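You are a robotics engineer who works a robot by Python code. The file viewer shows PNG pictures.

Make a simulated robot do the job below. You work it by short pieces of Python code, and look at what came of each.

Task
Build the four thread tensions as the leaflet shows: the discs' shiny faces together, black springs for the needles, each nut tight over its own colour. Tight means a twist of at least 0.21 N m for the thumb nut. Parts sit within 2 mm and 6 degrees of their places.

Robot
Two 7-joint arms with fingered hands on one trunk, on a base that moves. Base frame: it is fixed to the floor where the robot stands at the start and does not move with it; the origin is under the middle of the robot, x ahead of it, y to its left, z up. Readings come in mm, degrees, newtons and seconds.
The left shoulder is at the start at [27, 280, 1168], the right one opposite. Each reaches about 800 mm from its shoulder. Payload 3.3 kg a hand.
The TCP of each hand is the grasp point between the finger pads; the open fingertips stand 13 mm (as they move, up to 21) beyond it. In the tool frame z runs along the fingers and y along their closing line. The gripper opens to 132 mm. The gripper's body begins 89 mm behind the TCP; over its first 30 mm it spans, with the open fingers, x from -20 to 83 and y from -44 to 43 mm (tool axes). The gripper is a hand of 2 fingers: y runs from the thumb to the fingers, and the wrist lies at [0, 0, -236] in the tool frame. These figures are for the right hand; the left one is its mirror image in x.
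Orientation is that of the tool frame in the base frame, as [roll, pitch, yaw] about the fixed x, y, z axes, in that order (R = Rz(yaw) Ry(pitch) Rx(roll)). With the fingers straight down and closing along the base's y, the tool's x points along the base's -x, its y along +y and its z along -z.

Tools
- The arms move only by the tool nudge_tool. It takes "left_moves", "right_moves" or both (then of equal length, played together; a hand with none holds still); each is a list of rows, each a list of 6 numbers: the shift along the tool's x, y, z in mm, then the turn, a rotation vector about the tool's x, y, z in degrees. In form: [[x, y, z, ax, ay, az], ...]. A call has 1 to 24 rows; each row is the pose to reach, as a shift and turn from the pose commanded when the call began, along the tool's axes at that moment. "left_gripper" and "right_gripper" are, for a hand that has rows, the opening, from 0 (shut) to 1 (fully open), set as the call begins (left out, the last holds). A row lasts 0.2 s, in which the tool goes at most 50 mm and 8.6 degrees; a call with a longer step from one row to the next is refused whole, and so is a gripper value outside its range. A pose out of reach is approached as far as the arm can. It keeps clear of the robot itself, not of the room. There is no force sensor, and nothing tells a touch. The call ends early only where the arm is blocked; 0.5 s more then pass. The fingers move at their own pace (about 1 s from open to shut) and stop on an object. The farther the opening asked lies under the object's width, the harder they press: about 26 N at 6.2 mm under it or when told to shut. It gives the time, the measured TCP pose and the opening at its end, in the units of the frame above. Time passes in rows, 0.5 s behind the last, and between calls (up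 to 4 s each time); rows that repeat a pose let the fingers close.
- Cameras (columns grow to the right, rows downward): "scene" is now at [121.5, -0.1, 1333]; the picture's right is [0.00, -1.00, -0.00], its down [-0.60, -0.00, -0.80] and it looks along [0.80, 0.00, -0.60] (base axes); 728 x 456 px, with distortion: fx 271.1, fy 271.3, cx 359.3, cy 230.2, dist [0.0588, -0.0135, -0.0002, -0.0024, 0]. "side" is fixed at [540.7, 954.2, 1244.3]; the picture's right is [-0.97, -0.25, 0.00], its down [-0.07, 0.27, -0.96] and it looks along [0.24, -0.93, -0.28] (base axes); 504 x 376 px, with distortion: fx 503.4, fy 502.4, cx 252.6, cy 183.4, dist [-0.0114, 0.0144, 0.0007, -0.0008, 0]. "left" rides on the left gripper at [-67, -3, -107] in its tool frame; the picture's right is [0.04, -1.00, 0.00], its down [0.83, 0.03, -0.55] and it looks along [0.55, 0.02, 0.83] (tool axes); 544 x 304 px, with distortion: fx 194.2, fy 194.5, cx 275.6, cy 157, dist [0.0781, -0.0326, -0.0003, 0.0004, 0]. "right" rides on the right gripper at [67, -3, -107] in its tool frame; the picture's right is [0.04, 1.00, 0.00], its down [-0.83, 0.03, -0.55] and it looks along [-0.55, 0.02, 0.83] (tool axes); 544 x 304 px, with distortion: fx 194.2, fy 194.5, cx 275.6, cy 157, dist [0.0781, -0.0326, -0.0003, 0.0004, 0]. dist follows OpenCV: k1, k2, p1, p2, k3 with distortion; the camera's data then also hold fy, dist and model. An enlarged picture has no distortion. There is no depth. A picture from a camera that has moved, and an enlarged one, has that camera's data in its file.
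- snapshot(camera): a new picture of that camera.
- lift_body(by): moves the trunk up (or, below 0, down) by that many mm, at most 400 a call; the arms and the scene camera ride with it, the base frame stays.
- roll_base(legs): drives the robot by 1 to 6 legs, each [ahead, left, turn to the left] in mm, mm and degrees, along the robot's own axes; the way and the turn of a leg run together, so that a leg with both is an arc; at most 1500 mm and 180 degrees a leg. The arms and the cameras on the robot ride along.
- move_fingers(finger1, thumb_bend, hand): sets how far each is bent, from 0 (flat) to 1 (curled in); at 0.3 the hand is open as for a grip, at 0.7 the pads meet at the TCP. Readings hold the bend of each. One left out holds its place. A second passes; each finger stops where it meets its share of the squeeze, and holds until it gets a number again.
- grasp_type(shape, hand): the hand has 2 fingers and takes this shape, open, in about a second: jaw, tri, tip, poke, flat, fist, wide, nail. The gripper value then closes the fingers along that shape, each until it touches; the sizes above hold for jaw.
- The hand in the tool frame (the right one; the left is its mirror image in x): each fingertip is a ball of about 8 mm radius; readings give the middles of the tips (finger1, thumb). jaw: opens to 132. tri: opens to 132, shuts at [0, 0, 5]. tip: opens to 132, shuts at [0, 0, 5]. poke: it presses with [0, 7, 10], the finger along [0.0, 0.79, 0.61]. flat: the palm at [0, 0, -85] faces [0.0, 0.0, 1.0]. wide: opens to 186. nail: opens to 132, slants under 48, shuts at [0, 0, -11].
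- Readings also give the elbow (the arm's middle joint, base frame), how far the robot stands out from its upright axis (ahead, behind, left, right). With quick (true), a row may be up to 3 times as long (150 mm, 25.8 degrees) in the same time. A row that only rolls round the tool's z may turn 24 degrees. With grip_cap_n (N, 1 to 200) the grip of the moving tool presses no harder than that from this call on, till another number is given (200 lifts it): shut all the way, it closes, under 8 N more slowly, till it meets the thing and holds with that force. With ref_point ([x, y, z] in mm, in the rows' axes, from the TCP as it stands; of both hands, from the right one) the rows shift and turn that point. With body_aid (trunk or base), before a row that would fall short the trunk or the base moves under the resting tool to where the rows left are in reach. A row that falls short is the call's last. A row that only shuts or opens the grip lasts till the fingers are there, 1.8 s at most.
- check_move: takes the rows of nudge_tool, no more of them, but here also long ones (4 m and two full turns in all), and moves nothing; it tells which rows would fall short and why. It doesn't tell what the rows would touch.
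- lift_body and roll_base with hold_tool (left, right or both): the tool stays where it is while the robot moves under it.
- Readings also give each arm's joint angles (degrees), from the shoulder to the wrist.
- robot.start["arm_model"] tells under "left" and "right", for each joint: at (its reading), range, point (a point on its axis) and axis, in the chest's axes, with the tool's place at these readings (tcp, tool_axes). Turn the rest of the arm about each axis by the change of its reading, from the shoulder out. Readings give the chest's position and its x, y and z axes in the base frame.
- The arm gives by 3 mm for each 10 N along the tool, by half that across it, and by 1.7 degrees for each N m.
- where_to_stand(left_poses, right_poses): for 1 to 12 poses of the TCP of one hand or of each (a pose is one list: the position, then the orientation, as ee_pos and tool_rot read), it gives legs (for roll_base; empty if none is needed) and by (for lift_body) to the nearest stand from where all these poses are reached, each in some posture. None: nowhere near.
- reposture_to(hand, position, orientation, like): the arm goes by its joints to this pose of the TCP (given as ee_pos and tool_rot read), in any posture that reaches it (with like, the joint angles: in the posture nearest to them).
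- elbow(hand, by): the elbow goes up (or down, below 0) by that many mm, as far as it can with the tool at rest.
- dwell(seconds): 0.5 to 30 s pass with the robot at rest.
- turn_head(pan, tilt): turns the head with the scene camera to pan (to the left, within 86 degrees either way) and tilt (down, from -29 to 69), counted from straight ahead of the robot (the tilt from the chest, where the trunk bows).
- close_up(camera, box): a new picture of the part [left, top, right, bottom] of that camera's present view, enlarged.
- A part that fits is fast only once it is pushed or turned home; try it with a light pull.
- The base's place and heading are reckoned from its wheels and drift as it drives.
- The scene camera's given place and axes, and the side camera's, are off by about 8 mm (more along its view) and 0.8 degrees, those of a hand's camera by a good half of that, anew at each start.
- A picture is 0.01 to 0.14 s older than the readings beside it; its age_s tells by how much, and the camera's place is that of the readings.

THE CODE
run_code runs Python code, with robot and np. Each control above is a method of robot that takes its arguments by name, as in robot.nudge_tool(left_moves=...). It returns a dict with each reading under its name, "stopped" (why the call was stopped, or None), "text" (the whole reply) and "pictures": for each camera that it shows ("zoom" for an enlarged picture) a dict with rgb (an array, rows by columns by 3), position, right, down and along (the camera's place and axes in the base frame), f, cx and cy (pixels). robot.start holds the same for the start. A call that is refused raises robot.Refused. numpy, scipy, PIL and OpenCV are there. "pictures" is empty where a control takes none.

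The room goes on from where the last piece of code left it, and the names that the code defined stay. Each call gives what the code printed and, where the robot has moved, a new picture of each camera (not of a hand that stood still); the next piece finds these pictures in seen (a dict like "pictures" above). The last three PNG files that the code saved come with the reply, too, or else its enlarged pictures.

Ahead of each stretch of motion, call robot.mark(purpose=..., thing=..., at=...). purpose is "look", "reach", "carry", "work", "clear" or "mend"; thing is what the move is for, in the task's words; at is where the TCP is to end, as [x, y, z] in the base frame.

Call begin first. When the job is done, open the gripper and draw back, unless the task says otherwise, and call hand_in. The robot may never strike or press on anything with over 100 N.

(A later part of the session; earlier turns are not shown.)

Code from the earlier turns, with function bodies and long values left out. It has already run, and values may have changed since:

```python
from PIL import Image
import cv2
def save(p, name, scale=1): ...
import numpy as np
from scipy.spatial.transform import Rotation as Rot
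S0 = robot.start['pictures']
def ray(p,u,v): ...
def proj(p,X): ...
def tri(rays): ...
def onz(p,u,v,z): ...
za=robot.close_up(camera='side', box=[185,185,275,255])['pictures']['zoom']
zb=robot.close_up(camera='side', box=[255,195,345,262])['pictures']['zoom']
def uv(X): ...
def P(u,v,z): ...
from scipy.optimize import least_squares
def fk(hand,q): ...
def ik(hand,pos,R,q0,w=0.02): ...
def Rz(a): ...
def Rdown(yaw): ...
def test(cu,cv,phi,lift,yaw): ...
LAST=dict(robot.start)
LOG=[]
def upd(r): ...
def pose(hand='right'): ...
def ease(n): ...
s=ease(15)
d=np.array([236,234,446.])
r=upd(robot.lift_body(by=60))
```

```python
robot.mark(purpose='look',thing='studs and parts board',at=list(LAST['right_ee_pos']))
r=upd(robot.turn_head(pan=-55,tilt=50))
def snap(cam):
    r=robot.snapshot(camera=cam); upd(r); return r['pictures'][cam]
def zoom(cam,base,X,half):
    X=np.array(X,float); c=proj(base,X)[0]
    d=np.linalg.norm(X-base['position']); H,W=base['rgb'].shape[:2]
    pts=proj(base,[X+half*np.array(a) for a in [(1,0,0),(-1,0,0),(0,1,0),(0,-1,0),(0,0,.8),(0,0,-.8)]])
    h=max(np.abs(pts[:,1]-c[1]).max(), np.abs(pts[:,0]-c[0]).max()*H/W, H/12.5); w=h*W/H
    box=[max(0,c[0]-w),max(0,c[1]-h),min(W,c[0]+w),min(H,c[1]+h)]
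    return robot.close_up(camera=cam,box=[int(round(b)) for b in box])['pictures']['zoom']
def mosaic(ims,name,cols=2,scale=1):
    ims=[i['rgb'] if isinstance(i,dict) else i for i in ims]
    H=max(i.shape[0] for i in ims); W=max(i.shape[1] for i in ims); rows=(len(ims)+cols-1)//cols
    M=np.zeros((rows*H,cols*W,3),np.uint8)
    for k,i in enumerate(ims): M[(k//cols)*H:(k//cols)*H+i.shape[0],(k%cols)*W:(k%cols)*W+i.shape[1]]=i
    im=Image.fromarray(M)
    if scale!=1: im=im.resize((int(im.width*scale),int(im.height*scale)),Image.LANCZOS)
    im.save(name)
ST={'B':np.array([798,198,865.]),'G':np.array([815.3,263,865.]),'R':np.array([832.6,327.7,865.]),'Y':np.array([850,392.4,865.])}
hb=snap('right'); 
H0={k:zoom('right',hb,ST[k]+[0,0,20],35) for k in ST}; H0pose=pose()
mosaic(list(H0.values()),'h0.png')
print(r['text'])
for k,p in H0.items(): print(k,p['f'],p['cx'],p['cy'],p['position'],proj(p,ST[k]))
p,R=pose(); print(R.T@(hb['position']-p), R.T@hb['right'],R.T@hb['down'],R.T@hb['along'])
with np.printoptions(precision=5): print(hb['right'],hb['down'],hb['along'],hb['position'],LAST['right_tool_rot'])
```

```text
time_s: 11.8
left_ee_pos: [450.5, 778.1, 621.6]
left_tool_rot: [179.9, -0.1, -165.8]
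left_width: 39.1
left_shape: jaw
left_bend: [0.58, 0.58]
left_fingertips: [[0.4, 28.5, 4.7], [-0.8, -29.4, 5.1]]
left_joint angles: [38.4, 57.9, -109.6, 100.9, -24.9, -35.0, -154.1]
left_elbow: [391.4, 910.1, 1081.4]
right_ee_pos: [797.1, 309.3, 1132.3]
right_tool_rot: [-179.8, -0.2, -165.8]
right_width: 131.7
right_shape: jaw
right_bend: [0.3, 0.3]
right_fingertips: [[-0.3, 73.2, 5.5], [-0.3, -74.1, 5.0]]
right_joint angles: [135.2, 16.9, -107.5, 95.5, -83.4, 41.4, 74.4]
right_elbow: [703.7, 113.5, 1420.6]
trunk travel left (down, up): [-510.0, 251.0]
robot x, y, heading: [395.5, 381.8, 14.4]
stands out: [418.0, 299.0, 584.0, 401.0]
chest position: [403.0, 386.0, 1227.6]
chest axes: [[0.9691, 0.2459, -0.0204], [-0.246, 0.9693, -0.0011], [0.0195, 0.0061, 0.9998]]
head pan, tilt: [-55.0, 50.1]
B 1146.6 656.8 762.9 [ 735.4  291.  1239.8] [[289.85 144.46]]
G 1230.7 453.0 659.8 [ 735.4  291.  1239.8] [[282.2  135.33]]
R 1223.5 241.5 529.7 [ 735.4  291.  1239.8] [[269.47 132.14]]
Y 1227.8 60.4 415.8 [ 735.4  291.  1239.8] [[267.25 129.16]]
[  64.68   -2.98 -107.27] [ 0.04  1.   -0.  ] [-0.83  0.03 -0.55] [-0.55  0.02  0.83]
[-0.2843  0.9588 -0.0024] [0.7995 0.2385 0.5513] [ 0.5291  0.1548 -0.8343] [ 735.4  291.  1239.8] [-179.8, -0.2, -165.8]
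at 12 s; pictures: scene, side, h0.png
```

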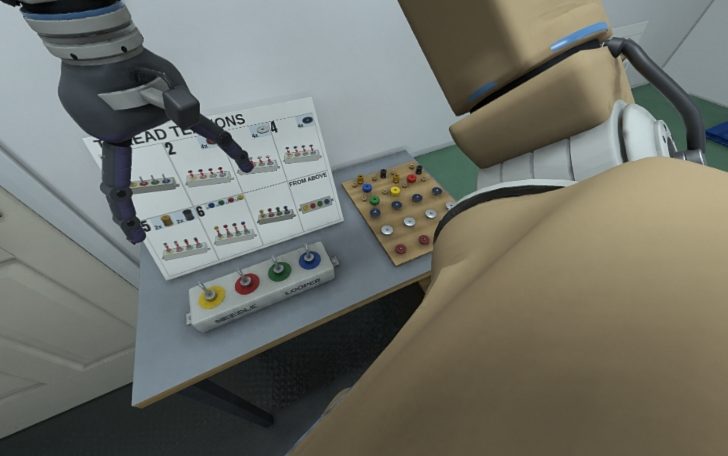

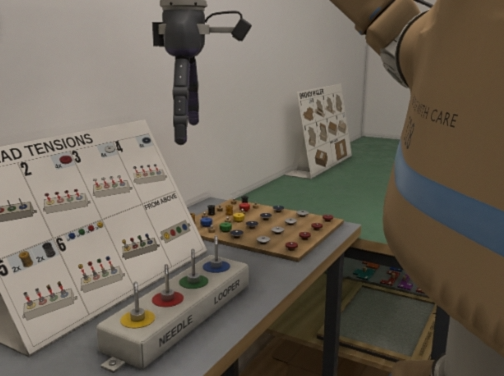

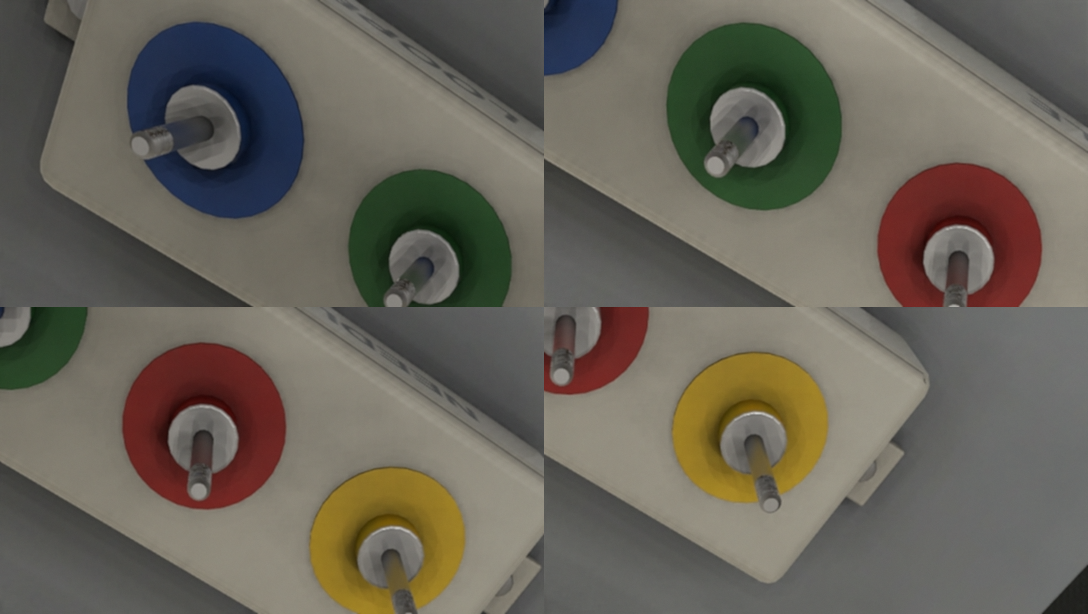

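```python
from scipy.ndimage import map_coordinates, gaussian_filter
def camR(p): 
    M=np.stack([p['right'],p['down'],p['along']],1); U,_,Vt=np.linalg.svd(M); return U@Vt
def hsvmask(rgb,col):
    h,s,v=[a.astype(float) for a in cv2.split(cv2.cvtColor(cv2.GaussianBlur(rgb,(5,5),0),cv2.COLOR_RGB2HSV))]
    h=h*2
    if col=='B': return (h>200)&(h<250)&(s>110)&(v>25)
    if col=='G': return (h>90)&(h<165)&(s>85)&(v>20)
    if col=='R': return ((h>340)|(h<14))&(s>110)&(v>25)
    if col=='Y': return (h>36)&(h<65)&(s>150)&(v>50)
def ell_pts(e,n=90):
    (cx,cy),(a,b),an=e; t=np.linspace(0,2*np.pi,n,endpoint=False); c,s=np.cos(np.radians(an)),np.sin(np.radians(an))
    x=a/2*np.cos(t); y=b/2*np.sin(t); return np.stack([cx+c*x-s*y,cy+s*x+c*y],1)
def ell_res(e,P_):
    (cx,cy),(a,b),an=e; c,s=np.cos(np.radians(an)),np.sin(np.radians(an)); d=P_-[cx,cy]
    x=c*d[:,0]+s*d[:,1]; y=-s*d[:,0]+c*d[:,1]; g=np.sqrt((2*x/a)**2+(2*y/b)**2)+1e-9
    return (1-1/g)*np.hypot(x,y)
def ransac_ell(P_,tol=1.2,it=200):
    rng=np.random.default_rng(0); best=None;bn=0
    for _ in range(it):
        e=cv2.fitEllipse(P_[rng.choice(len(P_),6,replace=False)].astype(np.float32))
        if not np.all(np.isfinite(e[1])) or min(e[1])<5: continue
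        m=np.abs(ell_res(e,P_))<tol
        if m.sum()>bn: bn=m.sum();best=m
    e=cv2.fitEllipse(P_[best].astype(np.float32)); return e,best
def edges_along(rgb,pts,nrm,rng_=4,minc=4,sig=1.0):
    im=gaussian_filter(rgb.astype(float),(sig,sig,0)); s=np.arange(-rng_-1,rng_+1.01,0.25)
    X=pts[:,None,:]+s[None,:,None]*nrm[:,None,:]
    V=np.stack([map_coordinates(im[...,c],[X[...,1],X[...,0]],order=1,mode='nearest') for c in range(3)],-1)
    G=np.linalg.norm(V[:,8:]-V[:,:-8],axis=-1)/2; ss=s[4:-4]
    k=G.argmax(1); ok=(k>0)&(k<G.shape[1]-1)&(G.max(1)>minc)
    off=np.zeros(len(pts))
    for i in np.where(ok)[0]:
        lo=max(0,k[i]-8);hi=min(G.shape[1],k[i]+9); w=np.clip(G[i,lo:hi]-0.7*G[i,k[i]],0,None); off[i]=(w*ss[lo:hi]).sum()/w.sum()
    E=pts+off[:,None]*nrm; H,W=rgb.shape[:2]
    ok&=(E[:,0]>3)&(E[:,0]<W-4)&(E[:,1]>3)&(E[:,1]<H-4)
    return E,ok
def normals(pts):
    t=np.roll(pts,-1,0)-np.roll(pts,1,0); n=np.stack([t[:,1],-t[:,0]],1); return n/np.linalg.norm(n,axis=1)[:,None]
def find_ring(p,col,near):
    m=hsvmask(p['rgb'],col).astype(np.uint8)
    cs,_=cv2.findContours(m,cv2.RETR_EXTERNAL,cv2.CHAIN_APPROX_NONE)
    cs=[c[:,0].astype(float) for c in cs if cv2.contourArea(c)>1500]
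    if not cs: return None
    c=min(cs,key=lambda c:np.linalg.norm(c.mean(0)-near)); H,W=m.shape
    c=c[(c[:,0]>2)&(c[:,0]<W-3)&(c[:,1]>2)&(c[:,1]<H-3)]
    e,_=ransac_ell(c); q=ell_pts(e); E,ok=edges_along(p['rgb'],q,normals(q)); E=E[ok]
    e,m=ransac_ell(E,0.8); return E[m]
def nrmz(p,E): return np.stack([(E[:,0]-p['cx'])/p['f'],(E[:,1]-p['cy'])/p['f'],np.ones(len(E))],1)
def draw(p,Es,col=(255,0,255)):
    im=p['rgb'].copy()
    for E in Es:
        for x,y in E: cv2.circle(im,(int(round(x*16)),int(round(y*16))),12,col,-1,cv2.LINE_AA,4)
    return im
sb=snap('scene'); db=snap('side')
SC0={k:zoom('scene',sb,ST[k]+[0,0,25],50) for k in ST}; SD0={k:zoom('side',db,ST[k]+[0,0,25],45) for k in ST}
RING={}; ims=[]
for nm,D in (('h0',H0),('sc0',SC0),('sd0',SD0)):
    for k,p in D.items():
        E=find_ring(p,k,proj(p,ST[k])[0]); RING[nm,k]=(p,E); print(nm,k,len(E))
mosaic([draw(RING['sc0',k][0],[RING['sc0',k][1]]) for k in ST],'a.png')
mosaic([draw(RING['sd0',k][0],[RING['sd0',k][1]]) for k in ST],'b.png')
def circ_res(o,Rc,n,C,r):
    d=n@Rc.T; t=(C[2]-o[2])/d[:,2]; X=o+d*t[:,None]; return np.hypot(X[:,0]-C[0],X[:,1]-C[1])-r
for nm in ('h0','sc0','sd0'):
    for k in ST:
        p,E=RING[nm,k]; s=least_squares(lambda x:circ_res(p['position'],camR(p),nrmz(p,E),[x[0],x[1],865],x[2]),[*ST[k][:2],25])
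        print(nm,k,s.x,s.fun.std())
```

```text
h0 B 86
h0 G 90
h0 R 90
h0 Y 87
sc0 B 86
sc0 G 87
sc0 R 87
sc0 Y 87
sd0 B 55
sd0 G 78
sd0 R 78
sd0 Y 76
h0 B [798.72 177.06  24.75] 0.08427934993101859
h0 G [817.   242.56  24.7 ] 0.07397243065854502
h0 R [835.22 307.82  24.63] 0.03860685517549689
h0 Y [853.49 372.84  24.63] 0.07976446181961601
sc0 B [804.02 197.33  24.52] 0.10176243321444518
sc0 G [821.7  261.95  24.49] 0.08501899259445801
sc0 R [839.15 326.62  24.46] 0.08751310632752721
sc0 Y [856.74 391.11  24.48] 0.10418367612029404
sd0 B [799.05 195.8   24.51] 0.24789674057936123
sd0 G [817.05 258.82  24.39] 0.2513372237234899
sd0 R [835.01 321.77  24.38] 0.2329371085773683
sd0 Y [852.94 385.09  24.41] 0.2324312396975644
at 12 s; pictures: a.png, b.png
```

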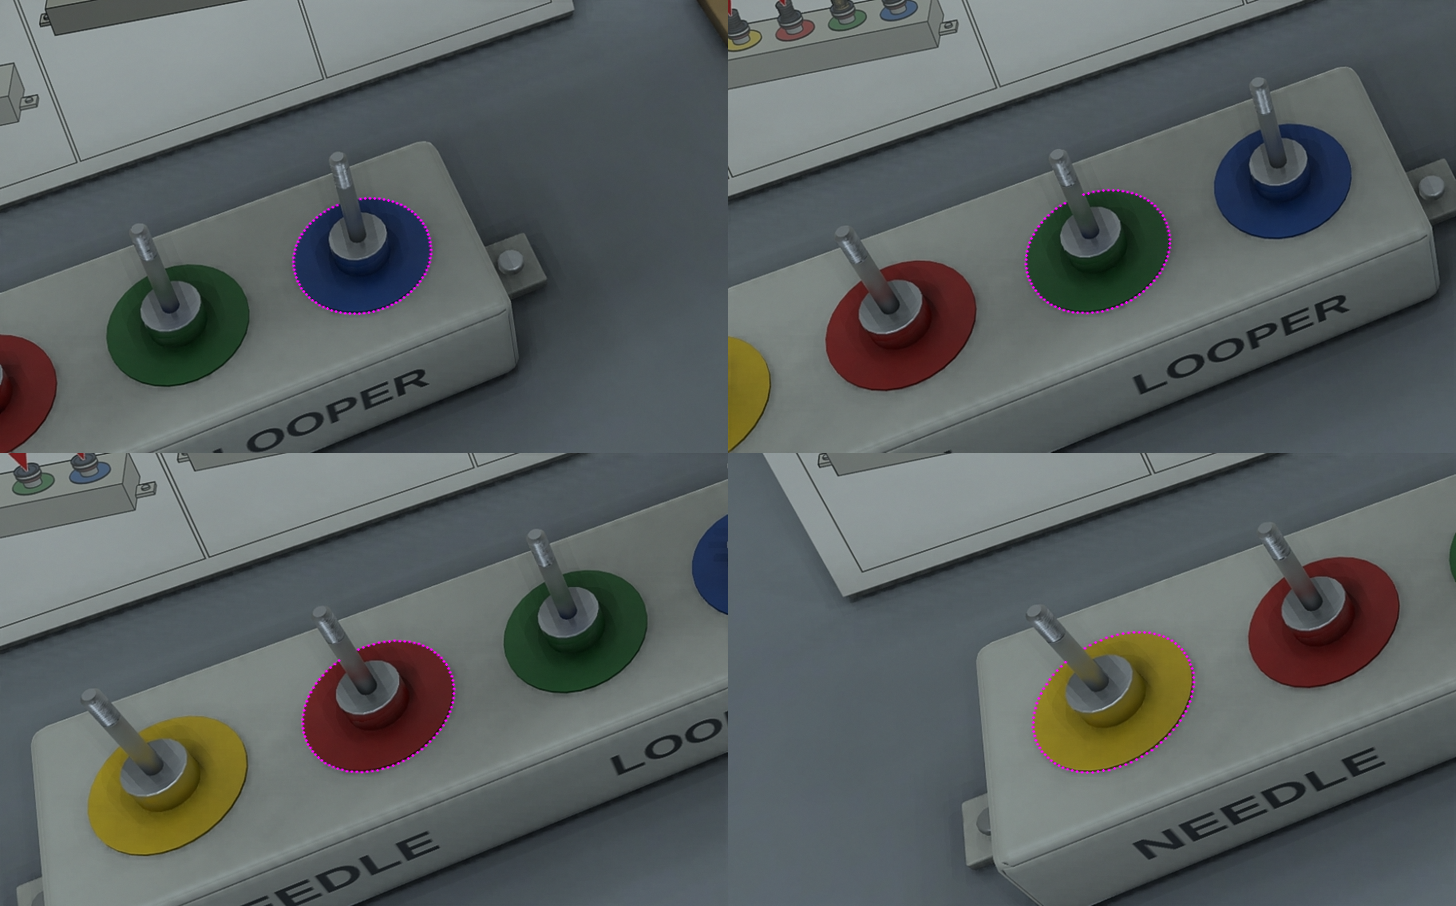

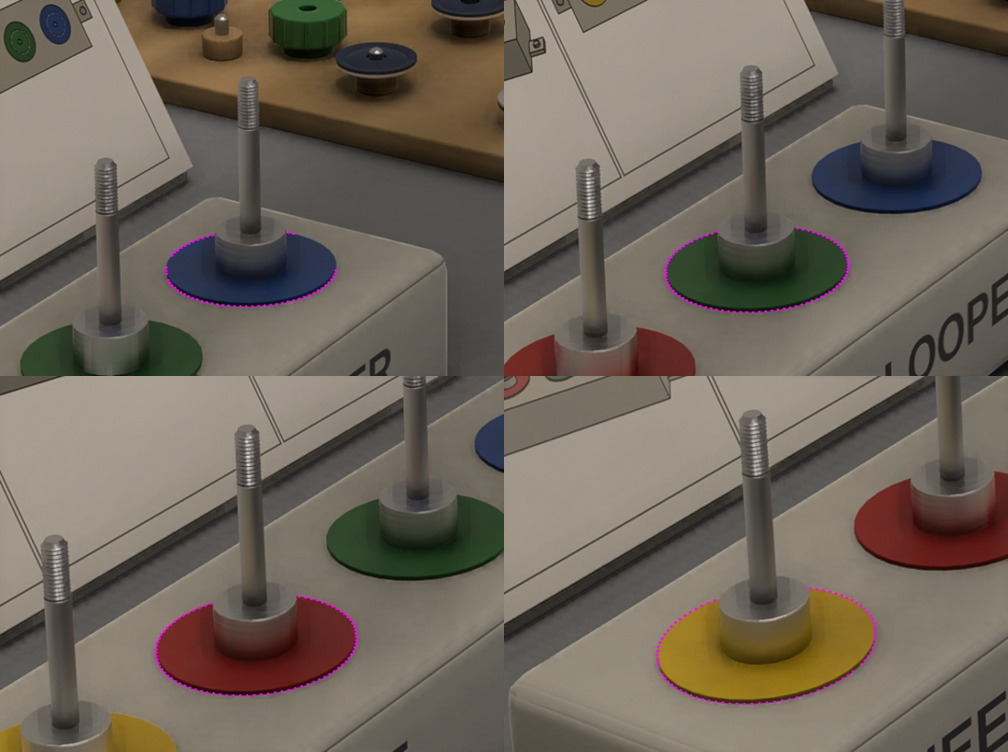

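```python
from scipy.spatial.transform import Slerp
CMD={'p':pose()[0].copy(),'R':pose()[1].copy()}
def Rsym(R): return Rot.from_matrix(R)
def path_rows(wps,Rend=None,step=42,blend=25,slow_end=None,slow_start=None,rot_span=(0,1),nmin=2):
    # polyline through wps with rounded corners, sampled with soft start and end
    Pn=[CMD['p'].copy()]+[np.array(w,float) for w in wps]; pts=[Pn[0]]
    bl=blend if isinstance(blend,(list,tuple)) else [blend]*len(Pn)
    for i in range(1,len(Pn)-1):
        a,b,c=Pn[i-1],Pn[i],Pn[i+1]; la=np.linalg.norm(b-a); lc=np.linalg.norm(c-b)
        ra=min(bl[i-1],la*.5); rc=min(bl[i-1],lc*.5)
        s=b+(a-b)/la*ra; e=b+(c-b)/lc*rc
        for t in np.linspace(0,1,12): pts.append((1-t)**2*s+2*t*(1-t)*b+t*t*e)
    pts.append(Pn[-1]); pts=np.array(pts); L=np.r_[0,np.cumsum(np.linalg.norm(np.diff(pts,axis=0),axis=1))]; T=L[-1]
    ang=0 if Rend is None else np.degrees(np.linalg.norm(Rot.from_matrix(CMD['R'].T@Rend).as_rotvec()))
    ss=np.linspace(0,T,600); v=np.full_like(ss,step)
    v0,d0=slow_start or (14,0); v1,d1=slow_end or (10,0)
    v=np.minimum(v,np.sqrt(v0**2+2*11*np.clip(ss-d0,0,None))); v=np.minimum(v,np.sqrt(v1**2+2*11*np.clip(T-d1-ss,0,None)))
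    if ang>0 and T>0:
        sel=(ss>=rot_span[0]*T)&(ss<=rot_span[1]*T); v[sel]=np.minimum(v[sel],7.5*T*(rot_span[1]-rot_span[0])/ang)
    tt=np.r_[0,np.cumsum(np.diff(ss)/v[1:])]; n=max(nmin,int(np.ceil(tt[-1])))
    sq=np.interp(np.arange(1,n+1)/n*tt[-1],tt,ss); out=[]
    for s in sq:
        X=np.array([np.interp(s,L,pts[:,k]) for k in range(3)])
        if Rend is None: R=CMD['R']
        else:
            a=np.clip((s/T-rot_span[0])/(rot_span[1]-rot_span[0]),0,1)
            R=CMD['R']@Rot.from_rotvec(a*Rot.from_matrix(CMD['R'].T@Rend).as_rotvec()).as_matrix()
        out.append((X,R))
    return out
def torows(seq):
    return [[float(a) for a in np.r_[CMD['R'].T@(X-CMD['p']),np.degrees(Rot.from_matrix(CMD['R'].T@R).as_rotvec())]] for X,R in seq]
def brief():
    p,R=pose(); print('t',LAST['time_s'],'tcp',p,LAST['right_tool_rot'],'meas-cmd',p-CMD['p'],'w',LAST['right_width'],'tips',LAST['right_fingertips'],'q',LAST['right_joint angles'])
def play(seq,grip=None,check=True,**kw):
    r=None
    for i in range(0,len(seq),24):
        part=seq[i:i+24]; rows=torows(part)
        if check:
            t=robot.check_move(right_moves=rows)['text']
            if 'every row is in reach' not in t: raise RuntimeError(t)
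        a=dict(right_moves=rows,**kw)
        if grip is not None and i==0: a['right_gripper']=float(grip)
        r=upd(robot.nudge_tool(**a)); CMD['p'],CMD['R']=part[-1][0].copy(),part[-1][1].copy()
        LOG.append(dict(cmd=CMD['p'].copy(),cmdR=CMD['R'].copy(),r={k:v for k,v in r.items() if k!='pictures'},cam=(r['pictures']['right']['position'],camR(r['pictures']['right'])) if 'right' in r['pictures'] else None))
        if r['stopped'] or 'short' in r['text']: print(r['text']); raise RuntimeError('stopped')
    brief(); return r
# fingertips in the open hand, for the calibration
p,R=pose(); TIP0=[(zoom('right',hb,p+R@np.array(t),16),np.array(t)) for t in LAST['right_fingertips']]; TIP0pose=pose()
robot.mark(purpose='reach',thing='first felt washer',at=[765,190,990])
r=play(path_rows([[765,190,990]],Rdown(-15)),grip=44/132)
for k,xy in zip('BGRY',[(798.7,177),(817,242.6),(835.2,307.8),(853.5,372.8)]): ST[k]=np.array([*xy,865.])
hb=snap('right'); H1={k:zoom('right',hb,ST[k]+[0,0,22],38) for k in ST}; H1pose=pose()
p,R=pose(); TIP1=[(zoom('right',hb,p+R@np.array(t),16),np.array(t)) for t in LAST['right_fingertips']]
print(R.T@(hb['position']-p))
mosaic(list(H1.values())+[t[0] for t in TIP0+TIP1],'h1.png')
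```

```text
t 14.2 tcp [766.2 189.7 991.4] [-179.9, 0.1, 165.0] meas-cmd [ 1.2 -0.3  1.4] w 44.2 tips [[-0.4, 30.0, 4.3], [-0.2, -29.7, 4.2]] q [128.0, 41.6, -121.5, 129.8, -68.7, 17.0, 113.1]
[  65.94   -2.59 -108.01]
at 14 s; pictures: scene, right, side, h1.png
```

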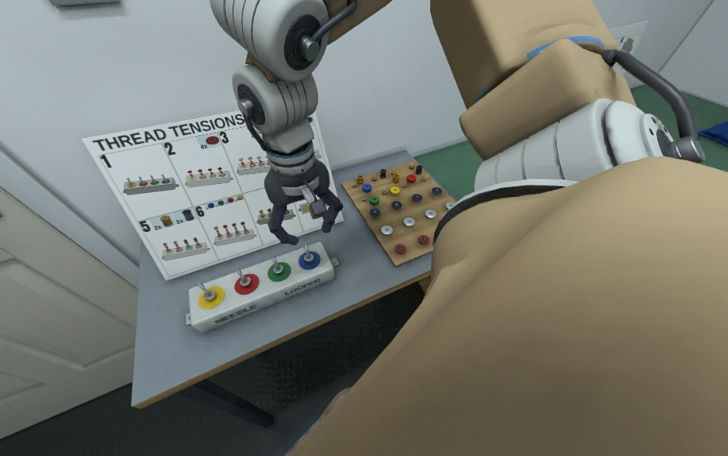

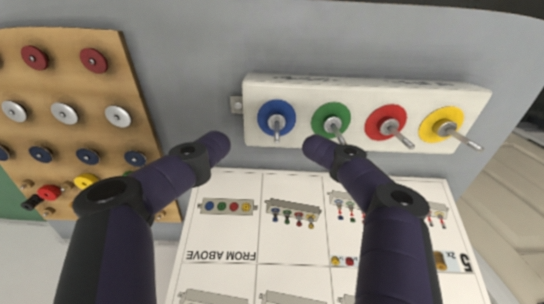

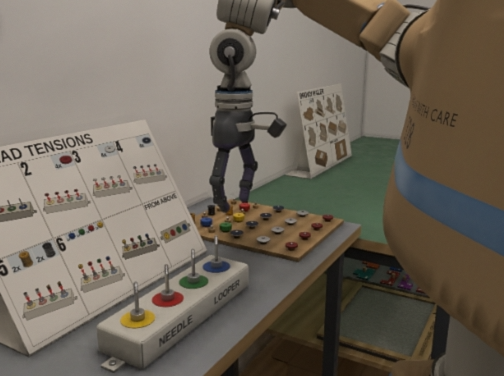

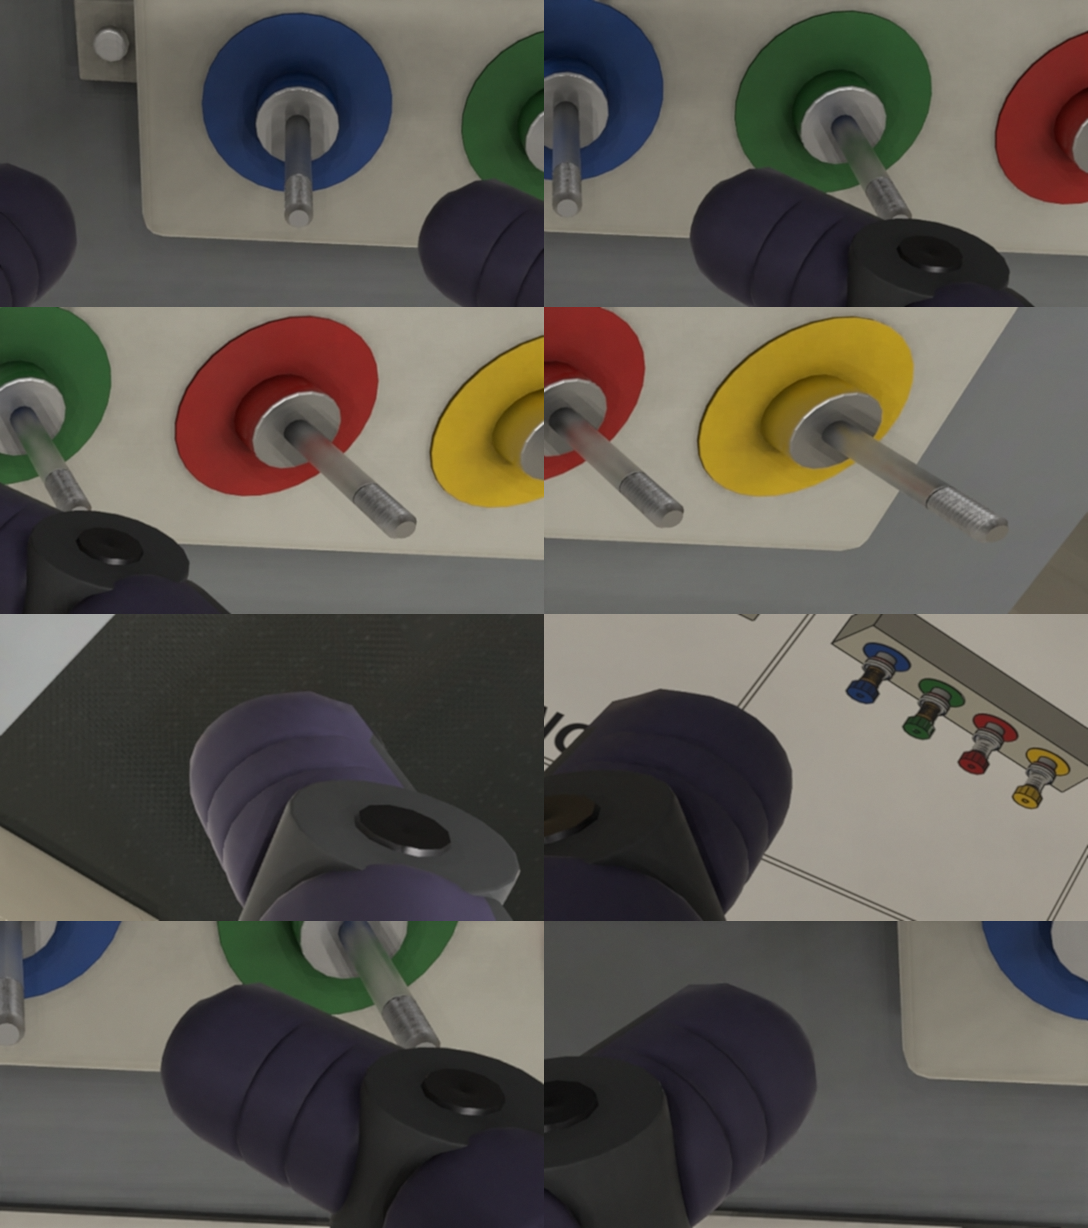

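```python
off=np.array([1,-21,0.])
g0=np.array([700.4,7.6,838])+off; gu=np.array([-17.5,-64.5,0]); gv=np.array([63.3,-17.4,0])
PART={}
for j,n in enumerate(('F','S','D')):
    for i in range(4): PART[n+str(i)]=g0+i*gu+j*gv
HB1={k:zoom('right',hb,PART[k],28) for k in ['F0','F1','S0','S1','S2','D0','D1','D2']}
for k,p in HB1.items(): print(k,proj(p,PART[k]))
mosaic(list(HB1.values()),'a.png')
db=snap('side'); sb=snap('scene'); p,R=pose()
TS1=zoom('side',db,p+[0,20,0],50); TC1=zoom('scene',sb,p+[0,20,0],50)
mosaic([TS1,TC1],'b.png')
```

```text
F0 [[277.04 155.04]]
F1 [[296.68 165.49]]
S0 [[268.18 153.63]]
S1 [[277.2  153.74]]
S2 [[213.82 156.24]]
D0 [[270.55 151.69]]
D1 [[274.13 154.34]]
D2 [[286.34 152.94]]
at 14 s; pictures: a.png, b.png
```

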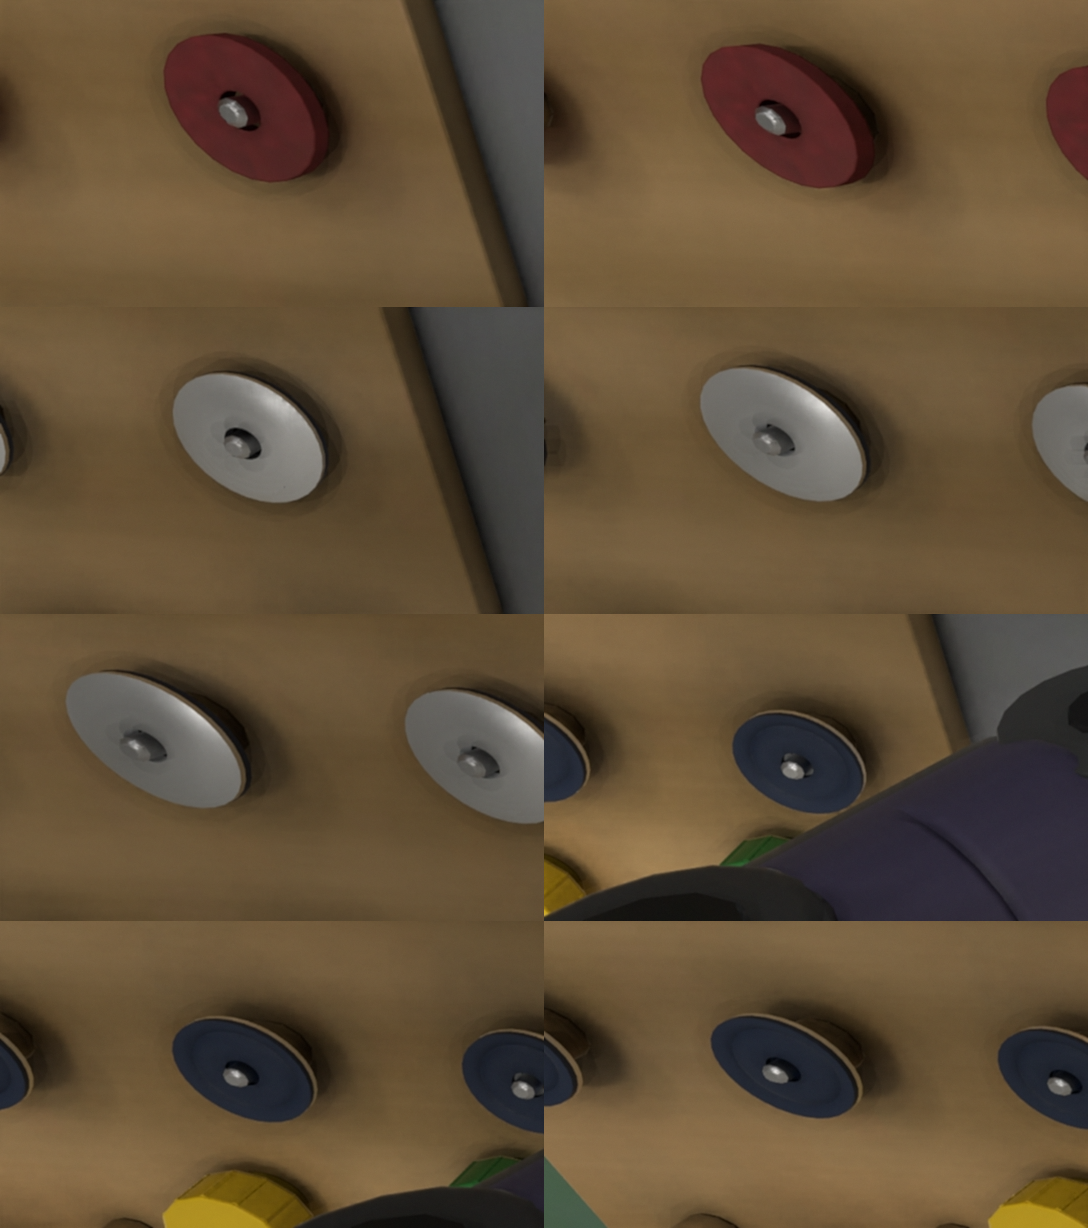

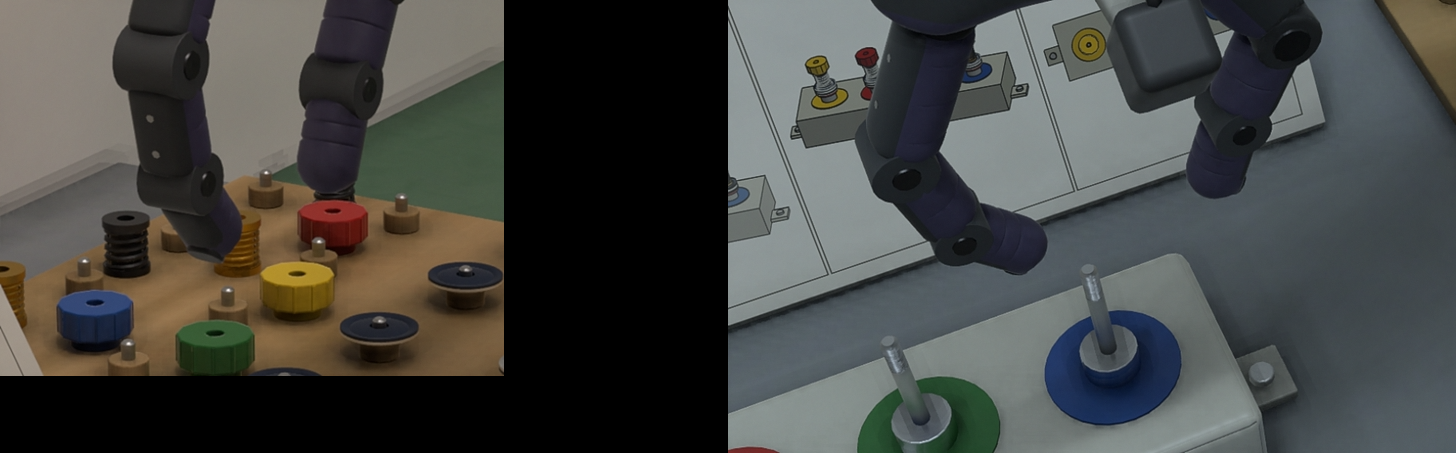

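```python
for k,p in H1.items(): RING['h1',k]=(p,find_ring(p,k,proj(p,ST[k])[0]))
# fingertip silhouettes
def tipedges(p,c,r,a0,a1):
    t=np.radians(np.linspace(a0,a1,30)); n=np.stack([np.cos(t),np.sin(t)],1); q=np.array(c)+r*n
    E,ok=edges_along(p['rgb'],q,n,12,minc=2); return E[ok]
TE=[(TIP0[0][0],TIP0[0][1],tipedges(TIP0[0][0],(283,165),91,160,265)),
    (TIP0[1][0],TIP0[1][1],tipedges(TIP0[1][0],(155,165),91,-80,30)),
    (TIP1[0][0],TIP1[0][1],tipedges(TIP1[0][0],(243,146),82,130,250)),
    (TIP1[1][0],TIP1[1][1],tipedges(TIP1[1][0],(188,146),83,-70,55))]
mosaic([draw(p,[E]) for p,t,E in TE],'a.png')
for (p,t,E),ps in zip(TE,[TIP0pose]*2+[H1pose]*2):
    n=nrmz(p,E); n/=np.linalg.norm(n,axis=1)[:,None]
    w=np.linalg.lstsq(n,np.ones(len(n)),rcond=None)[0]; c=w/np.linalg.norm(w); al=np.arccos(1/np.linalg.norm(w))
    dirT=ps[1].T@camR(p)@c; o=ps[1].T@(p['position']-ps[0]); dist=np.linalg.norm(t-o)
    print(t,'seen at',o+dirT*dist,'r',dist*np.sin(al),'cam',o)
for ps,p in ((H0pose,H0['B']),(H1pose,H1['B']),((np.array(robot.start['right_ee_pos']),Rot.from_euler('xyz',robot.start['right_tool_rot'],degrees=True).as_matrix()),S0['right'])):
    with np.printoptions(precision=4): print(ps[1].T@(p['position']-ps[0]), np.degrees(Rot.from_matrix(ps[1].T@camR(p)).as_rotvec()))
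for nm in ('h0','h1'):
    for k in ST:
        p,E=RING[nm,k]; s=least_squares(lambda x:circ_res(p['position'],camR(p),nrmz(p,E),x,24.7),[*ST[k]])
        print(nm,k,s.x,s.fun.std())
```

```text
[-0.3 73.2  5.5] seen at [-0.87 73.57  4.92] r 8.559864584580437 cam [  64.68   -2.98 -107.27]
[ -0.3 -74.1   5. ] seen at [  0.93 -83.27  -0.62] r 8.674444920370856 cam [  64.68   -2.98 -107.27]
[-0.4 30.   4.3] seen at [-0.34 26.44  5.3 ] r 8.476240362415933 cam [  65.94   -2.59 -108.01]
[ -0.2 -29.7   4.2] seen at [  0.52 -38.2    2.23] r 8.896454858537309 cam [  65.94   -2.59 -108.01]
[  64.6788   -2.9798 -107.2651] [-26.7962 -25.6547  84.9512]
[  65.9443   -2.5866 -108.0109] [-26.6627 -25.5902  84.8884]
[  65.7      -3.7883 -107.8936] [-26.6573 -25.5458  84.955 ]
h0 B [798.6  177.28 865.72] 0.08411712229181026
h0 G [816.99 242.56 865.06] 0.07396098098287505
h0 R [835.49 307.86 863.99] 0.03871043613302696
h0 Y [853.82 373.07 863.95] 0.07998754450576519
h1 B [795.14 184.45 869.75] 0.0641430542327405
h1 G [813.3  249.64 869.72] 0.07676965435547647
h1 R [831.38 314.72 869.77] 0.09485733748257943
h1 Y [849.12 379.32 870.24] 0.15055717950488226
at 14 s; pictures: a.png
```

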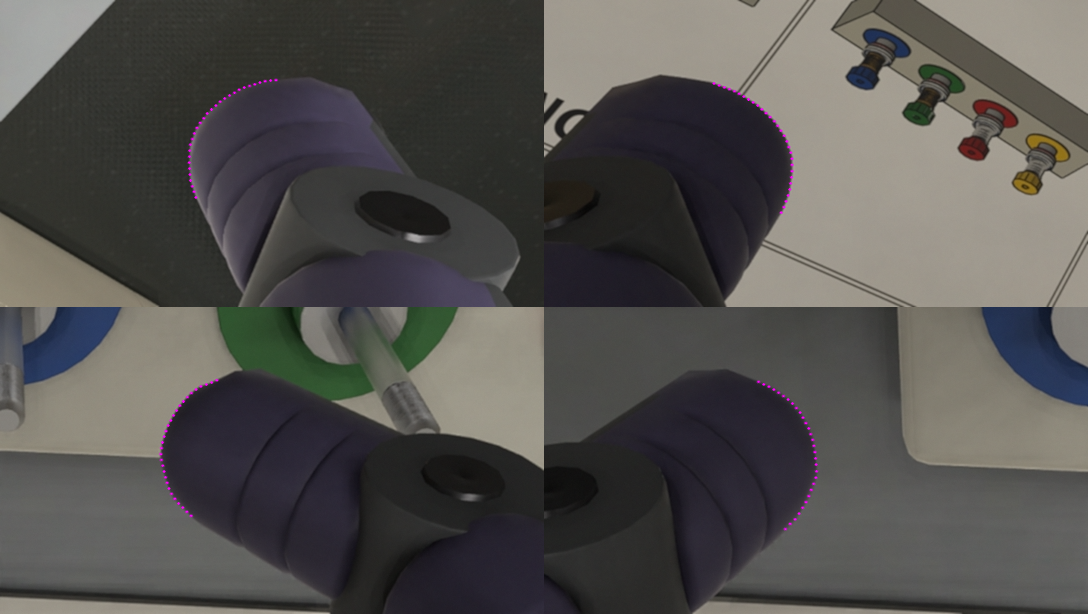

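```python
# ---------- bundle adjustment ----------
VIEW={}; OBS=[]
def addview(name,kind,p,ps=None,cmd=None): VIEW[name]=dict(kind=kind,o=np.array(p['position'],float),R=camR(p),ps=ps,cmd=cmd)
def addpt(view,p,lm,px,sig=0.35): OBS.append(dict(v=view,t='pt',lm=lm,n=nrmz(p,np.array([px],float)),sig=sig))
def addcyl(view,p,lm,E,sig=0.35): OBS.append(dict(v=view,t='cyl',lm=lm,n=nrmz(p,E[::max(1,len(E)//28)]),sig=sig))
addview('h0','hand',H0['B'],H0pose); addview('h1','hand',H1['B'],H1pose); addview('sc0','free',SC0['B']); addview('sd0','free',SD0['B'])
for (nm,k),(p,E) in RING.items(): addcyl(nm,p,'ring'+k,E,0.35 if nm[0]=='h' else 0.6)
for k,px in zip('BGRY',[(141,144),(171,167),(198,183),(226,198)]): addpt('h0',H0[k],'tip'+k,px)
for k,px in zip('BRY',[(298,217),(405,220),(452,226)]): addpt('h1',H1[k],'tip'+k,px)
for k,px in zip('BGRY',[(337,157),(331,155),(321,158),(308,157)]): addpt('sc0',SC0[k],'tip'+k,px,0.5)
for k,px in zip('BGRY',[(247,80),(247,69),(246,52),(248,38)]): addpt('sd0',SD0[k],'tip'+k,px,0.5)
for k,px in {'F0':(231,112),'F1':(223,120),'S0':(234,137),'S1':(221,134),'S2':(135,132),'D0':(248,156),'D1':(234,155),'D2':(229,151)}.items(): addpt('h1',HB1[k],'peg'+k,px,0.7)
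for k,(p,px) in {'F0':(zb,(204,270)),'F1':(zb,(278,213)),'F2':(zb,(346,162)),'F3':(zb,(408,116)),'S0':(zb,(46,236)),'S1':(zb,(127,183)),'S2':(zb,(199,134)),'S3':(zb,(265,91)),'D0':(za,(288,248)),'D1':(za,(370,199)),'D2':(za,(443,155)),'D3':(zb,(131,64))}.items(): addpt('sd0',p,'peg'+k,px,0.6)
FT=[(nrmz(p,E[::2]),t) for p,t,E in TE]
PAR=dict(tc=np.array([61.,3,-101]),rc=np.array([-26.7,-25.6,84.9]),rtip=np.array([8.]),
  blk=np.array([795,187,862.,-15.5,67.5]),ring=np.array([24.7,0.8]),hst=np.array([57.]),
  brd=np.array([698,-3,838.,-15.5,67.5,67.]),felt=np.array([14.,-7,5.]),disc=np.array([16.,-6,1.]),ddisc=np.array([16.,-4,1.5]))
for v in VIEW: PAR['v_'+v]=np.zeros(6)
def axes(a): a=np.radians(a); return np.array([-np.sin(a),np.cos(a),0]),np.array([np.cos(a),np.sin(a),0])
def studpos(k,Q=None):
    Q=Q or PAR; b=Q['blk']; return b[:3]+axes(b[3])[0]*b[4]*'BGRY'.index(k)
def pegpos(k,Q=None):
    Q=Q or PAR; b=Q['brd']; u,v=axes(b[3]); return b[:3]-u*b[4]*int(k[1])+v*b[5]*'FSD'.index(k[0])
def campose(v,Q=None):
    Q=Q or PAR; V=VIEW[v]; d=Q['v_'+v]; dR=Rot.from_rotvec(np.radians(d[3:])).as_matrix()
    if V['kind']=='hand':
        p,R=V['ps']; R=dR@R; return p+d[:3]+R@Q['tc'], R@Rot.from_rotvec(np.radians(Q['rc'])).as_matrix()
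    return V['o']+d[:3], dR@V['R']
def cyl_res(o,Rc,n,C,r,t):
    # ray against an upright cylinder, top face at C, thickness t; roughly in mm across the ray
    d=n@Rc.T; d/=np.linalg.norm(d,axis=1)[:,None]; sl=d[:,:2]/-d[:,2:3]
    A=o[:2]+sl*(o[2]-C[2])-C[:2]; B=sl*t
    s=np.clip(-(A*B).sum(1)/((B*B).sum(1)+1e-9),0,1); Z=A+s[:,None]*B; rr=np.linalg.norm(Z,axis=1)
    return (rr-r)/np.sqrt(1+((Z/rr[:,None]*sl).sum(1))**2)
def landmark(lm,Q):
    if lm[:4]=='ring': return studpos(lm[4],Q),Q['ring'][0],Q['ring'][1]
    if lm[:3]=='tip': return studpos(lm[3],Q)+[0,0,Q['hst'][0]]
    if lm[:3]=='peg': return pegpos(lm[3:],Q)
    if lm[:4]=='part':
        g=Q[{'F':'felt','S':'disc','D':'ddisc'}[lm[4]]]; k='d_'+lm[4:]
        return pegpos(lm[4:],Q)+[0,0,g[1]+g[2]]+(np.r_[Q[k],0] if k in Q else 0),g[0],g[2]
    if lm in Q: return Q[lm]
def resid(Q,verbose=False):
    out=[]; cp={v:campose(v,Q) for v in VIEW}
    for ob in OBS:
        o,Rc=cp[ob['v']]; L=landmark(ob['lm'],Q)
        if ob['t']=='pt':
            c=Rc.T@(L-o); r=(c[:2]/c[2]-ob['n'][0,:2])*c[2]*(c[2]/np.linalg.norm(c))
        else: r=cyl_res(o,Rc,ob['n'],*L)
        if verbose: print(ob['v'],ob['lm'],'%.2f'%np.sqrt((r**2).mean()),end=' | ')
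        out.append(r/ob['sig'])
    Rc=Rot.from_rotvec(np.radians(Q['rc'])).as_matrix()
    for n,t in FT:
        d=n@Rc.T; d/=np.linalg.norm(d,axis=1)[:,None]; r=np.linalg.norm(np.cross(t-Q['tc'],d),axis=1)-Q['rtip'][0]; out.append(r/0.8)
        if verbose: print('ftip %.2f %.2f'%(r.mean(),r.std()),end=' | ')
    for v,V in VIEW.items(): out.append(Q['v_'+v]/(np.r_[[0.7]*3,[0.08]*3] if V['kind']=='hand' else np.r_[[15]*3,[1.2]*3]))
    for k in Q:
        if k[:2]=='d_': out.append(Q[k]/0.4)
    out.append(0.01*(np.r_[Q['felt'],Q['disc'],Q['ddisc']]-[14,-7,5,16,-6,1,16,-4,1.5]))
    return np.concatenate(out)
def solve(keys=None,verbose=True):
    keys=keys or list(PAR); x0=np.concatenate([PAR[k] for k in keys]); idx=np.cumsum([0]+[len(PAR[k]) for k in keys])
    def un(x): Q=dict(PAR); Q.update({k:x[idx[i]:idx[i+1]] for i,k in enumerate(keys)}); return Q
    s=least_squares(lambda x:resid(un(x)),x0,loss='soft_l1',f_scale=1.5,x_scale='jac',max_nfev=40); PAR.update(un(s.x))
    sd=np.sqrt(np.diag(np.linalg.pinv(s.jac.T@s.jac)))
    if verbose:
        for i,k in enumerate(keys): print(k,PAR[k],'+-',sd[idx[i]:idx[i+1]])
solve(); resid(PAR,True);
```

```text
tc [ 60.54   2.78 -96.99] +- [0.47 0.35 0.7 ]
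rc [-27.09 -25.79  85.15] +- [0.13 0.16 0.19]
rtip [8.19] +- [0.23]
blk [800.22 188.85 867.   -15.92  65.68] +- [0.95 0.69 2.   0.21 0.39]
ring [23.82  0.97] +- [0.15 0.15]
hst [55.89] +- [0.41]
brd [700.18   3.09 845.   -16.21  65.31  65.67] +- [1.2  2.18 2.3  0.28 0.59 0.48]
felt [14. -7.  5.] +- [100. 100. 100.]
disc [16. -6.  1.] +- [100. 100. 100.]
ddisc [16.  -4.   1.5] +- [100. 100. 100.]
v_h0 [ 0.01  0.08  0.04  0.04 -0.02 -0.  ] +- [0.57 0.59 0.64 0.08 0.08 0.06]
v_h1 [-0.03 -0.05 -0.02  0.    0.03  0.01] +- [0.57 0.59 0.65 0.07 0.08 0.06]
v_sc0 [ 2.05 -6.97 -9.33 -0.03 -0.22 -0.69] +- [2.87 3.01 2.39 0.21 0.29 0.26]
v_sd0 [ 7.68 -6.49 -1.67 -0.21  0.2  -0.34] +- [3.38 4.35 2.37 0.1  0.15 0.23]
h0 ringB 0.06 | h0 ringG 0.06 | h0 ringR 0.06 | h0 ringY 0.06 | sc0 ringB 0.06 | sc0 ringG 0.07 | sc0 ringR 0.08 | sc0 ringY 0.03 | sd0 ringB 0.04 | sd0 ringG 0.03 | sd0 ringR 0.05 | sd0 ringY 0.06 | h1 ringB 0.05 | h1 ringG 0.05 | h1 ringR 0.05 | h1 ringY 0.05 | h0 tipB 0.23 | h0 tipG 0.32 | h0 tipR 0.07 | h0 tipY 0.15 | h1 tipB 0.12 | h1 tipR 0.27 | h1 tipY 0.09 | sc0 tipB 0.20 | sc0 tipG 0.22 | sc0 tipR 0.15 | sc0 tipY 0.21 | sd0 tipB 0.17 | sd0 tipG 0.08 | sd0 tipR 0.13 | sd0 tipY 0.07 | h1 pegF0 0.06 | h1 pegF1 0.26 | h1 pegS0 0.25 | h1 pegS1 0.08 | h1 pegS2 0.08 | h1 pegD0 0.26 | h1 pegD1 0.01 | h1 pegD2 0.18 | sd0 pegF0 0.07 | sd0 pegF1 0.21 | sd0 pegF2 0.06 | sd0 pegF3 0.21 | sd0 pegS0 0.14 | sd0 pegS1 0.28 | sd0 pegS2 0.13 | sd0 pegS3 0.48 | sd0 pegD0 0.04 | sd0 pegD1 0.26 | sd0 pegD2 0.28 | sd0 pegD3 0.25 | ftip -0.29 0.05 | ftip 0.16 0.17 | ftip 0.27 0.27 | ftip -0.12 0.06 |
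at 14 s; pictures: none, as the robot has not moved
```

```python
def fixcam(p,o,Rc):
    q=dict(p); q['position']=o; q['right'],q['down'],q['along']=Rc.T; return q
def handcam(ps=None):
    p,R=ps or pose(); return p+R@PAR['tc'], R@Rot.from_rotvec(np.radians(PAR['rc'])).as_matrix()
def hzoom(X,half,cp=None):
    cp=cp or handcam(); return fixcam(zoom('right',fixcam(hb,*cp),X,half),*cp)
def szoom(X,half):
    cp=campose('sd0'); return fixcam(zoom('side',fixcam(db,*cp),X,half),*cp)
def sil(p,C,r,t,n=72):
    a=np.linspace(0,2*np.pi,180,endpoint=False); c=np.stack([r*np.cos(a),r*np.sin(a),0*a],1)
    q=np.r_[proj(p,C+c),proj(p,C+c-[0,0,t])]; h=cv2.convexHull(q.astype(np.float32))[:,0].astype(float); h=np.r_[h,h[:1]]
    L=np.r_[0,np.cumsum(np.linalg.norm(np.diff(h,axis=0),axis=1))]; s=np.linspace(0,L[-1],n,endpoint=False)
    return np.stack([np.interp(s,L,h[:,0]),np.interp(s,L,h[:,1])],1)
def partmask(rgb,kind):
    h,s,v=[a.astype(float) for a in cv2.split(cv2.cvtColor(cv2.GaussianBlur(rgb,(3,3),0),cv2.COLOR_RGB2HSV))]; h=h*2
    if kind=='F': return ((h>335)|(h<12))&(s>100)&(v>30)
    if kind=='S': return (s<45)&(v>85)
    if kind=='D': return (h>200)&(h<240)&(s>55)&(v>30)
def blob_edges(p,m,near,minarea=1500):
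    cs,_=cv2.findContours(m.astype(np.uint8),cv2.RETR_EXTERNAL,cv2.CHAIN_APPROX_NONE)
    cs=[c[:,0].astype(float) for c in cs if cv2.contourArea(c)>minarea]
    if not cs: return None
    c=min(cs,key=lambda c:np.linalg.norm(c.mean(0)-near)); c=gaussian_filter(c,(3,0),mode='wrap'); n=normals(c); k=max(1,len(c)//80)
    E,ok=edges_along(p['rgb'],c[::k],n[::k],2.5,minc=2.5); return E[ok]
robot.mark(purpose='reach',thing='first felt washer',at=list(pegpos('F0')+[0,0,40]))
r=play(path_rows([[725,70,945],pegpos('F0')+[0,0,40]],blend=60))
hb=snap('right'); addview('h2','hand',hb,pose(),CMD['p'].copy()); PAR['v_h2']=np.zeros(6)
HB2={k:hzoom(pegpos(k)-[0,0,4],26) for k in ['F0','F1','F2','S0','S1','S2']}
EE={k:blob_edges(p,partmask(p['rgb'],k[0]),proj(p,pegpos(k))[0]) for k,p in HB2.items()}
mosaic([draw(p,[EE[k] if EE[k] is not None else [],proj(p,pegpos(k))]) for k,p in HB2.items()],'a.png')
```

```text
t 16.4 tcp [702.1   0.3 885.7] [179.9, 0.0, 165.0] meas-cmd [ 1.92 -2.79  0.7 ] w 44.3 tips [[-0.4, 30.0, 4.3], [-0.2, -29.7, 4.2]] q [125.5, 90.8, -134.9, 135.2, -82.8, -7.7, 73.3]
at 16 s; pictures: scene, right, side, a.png
```

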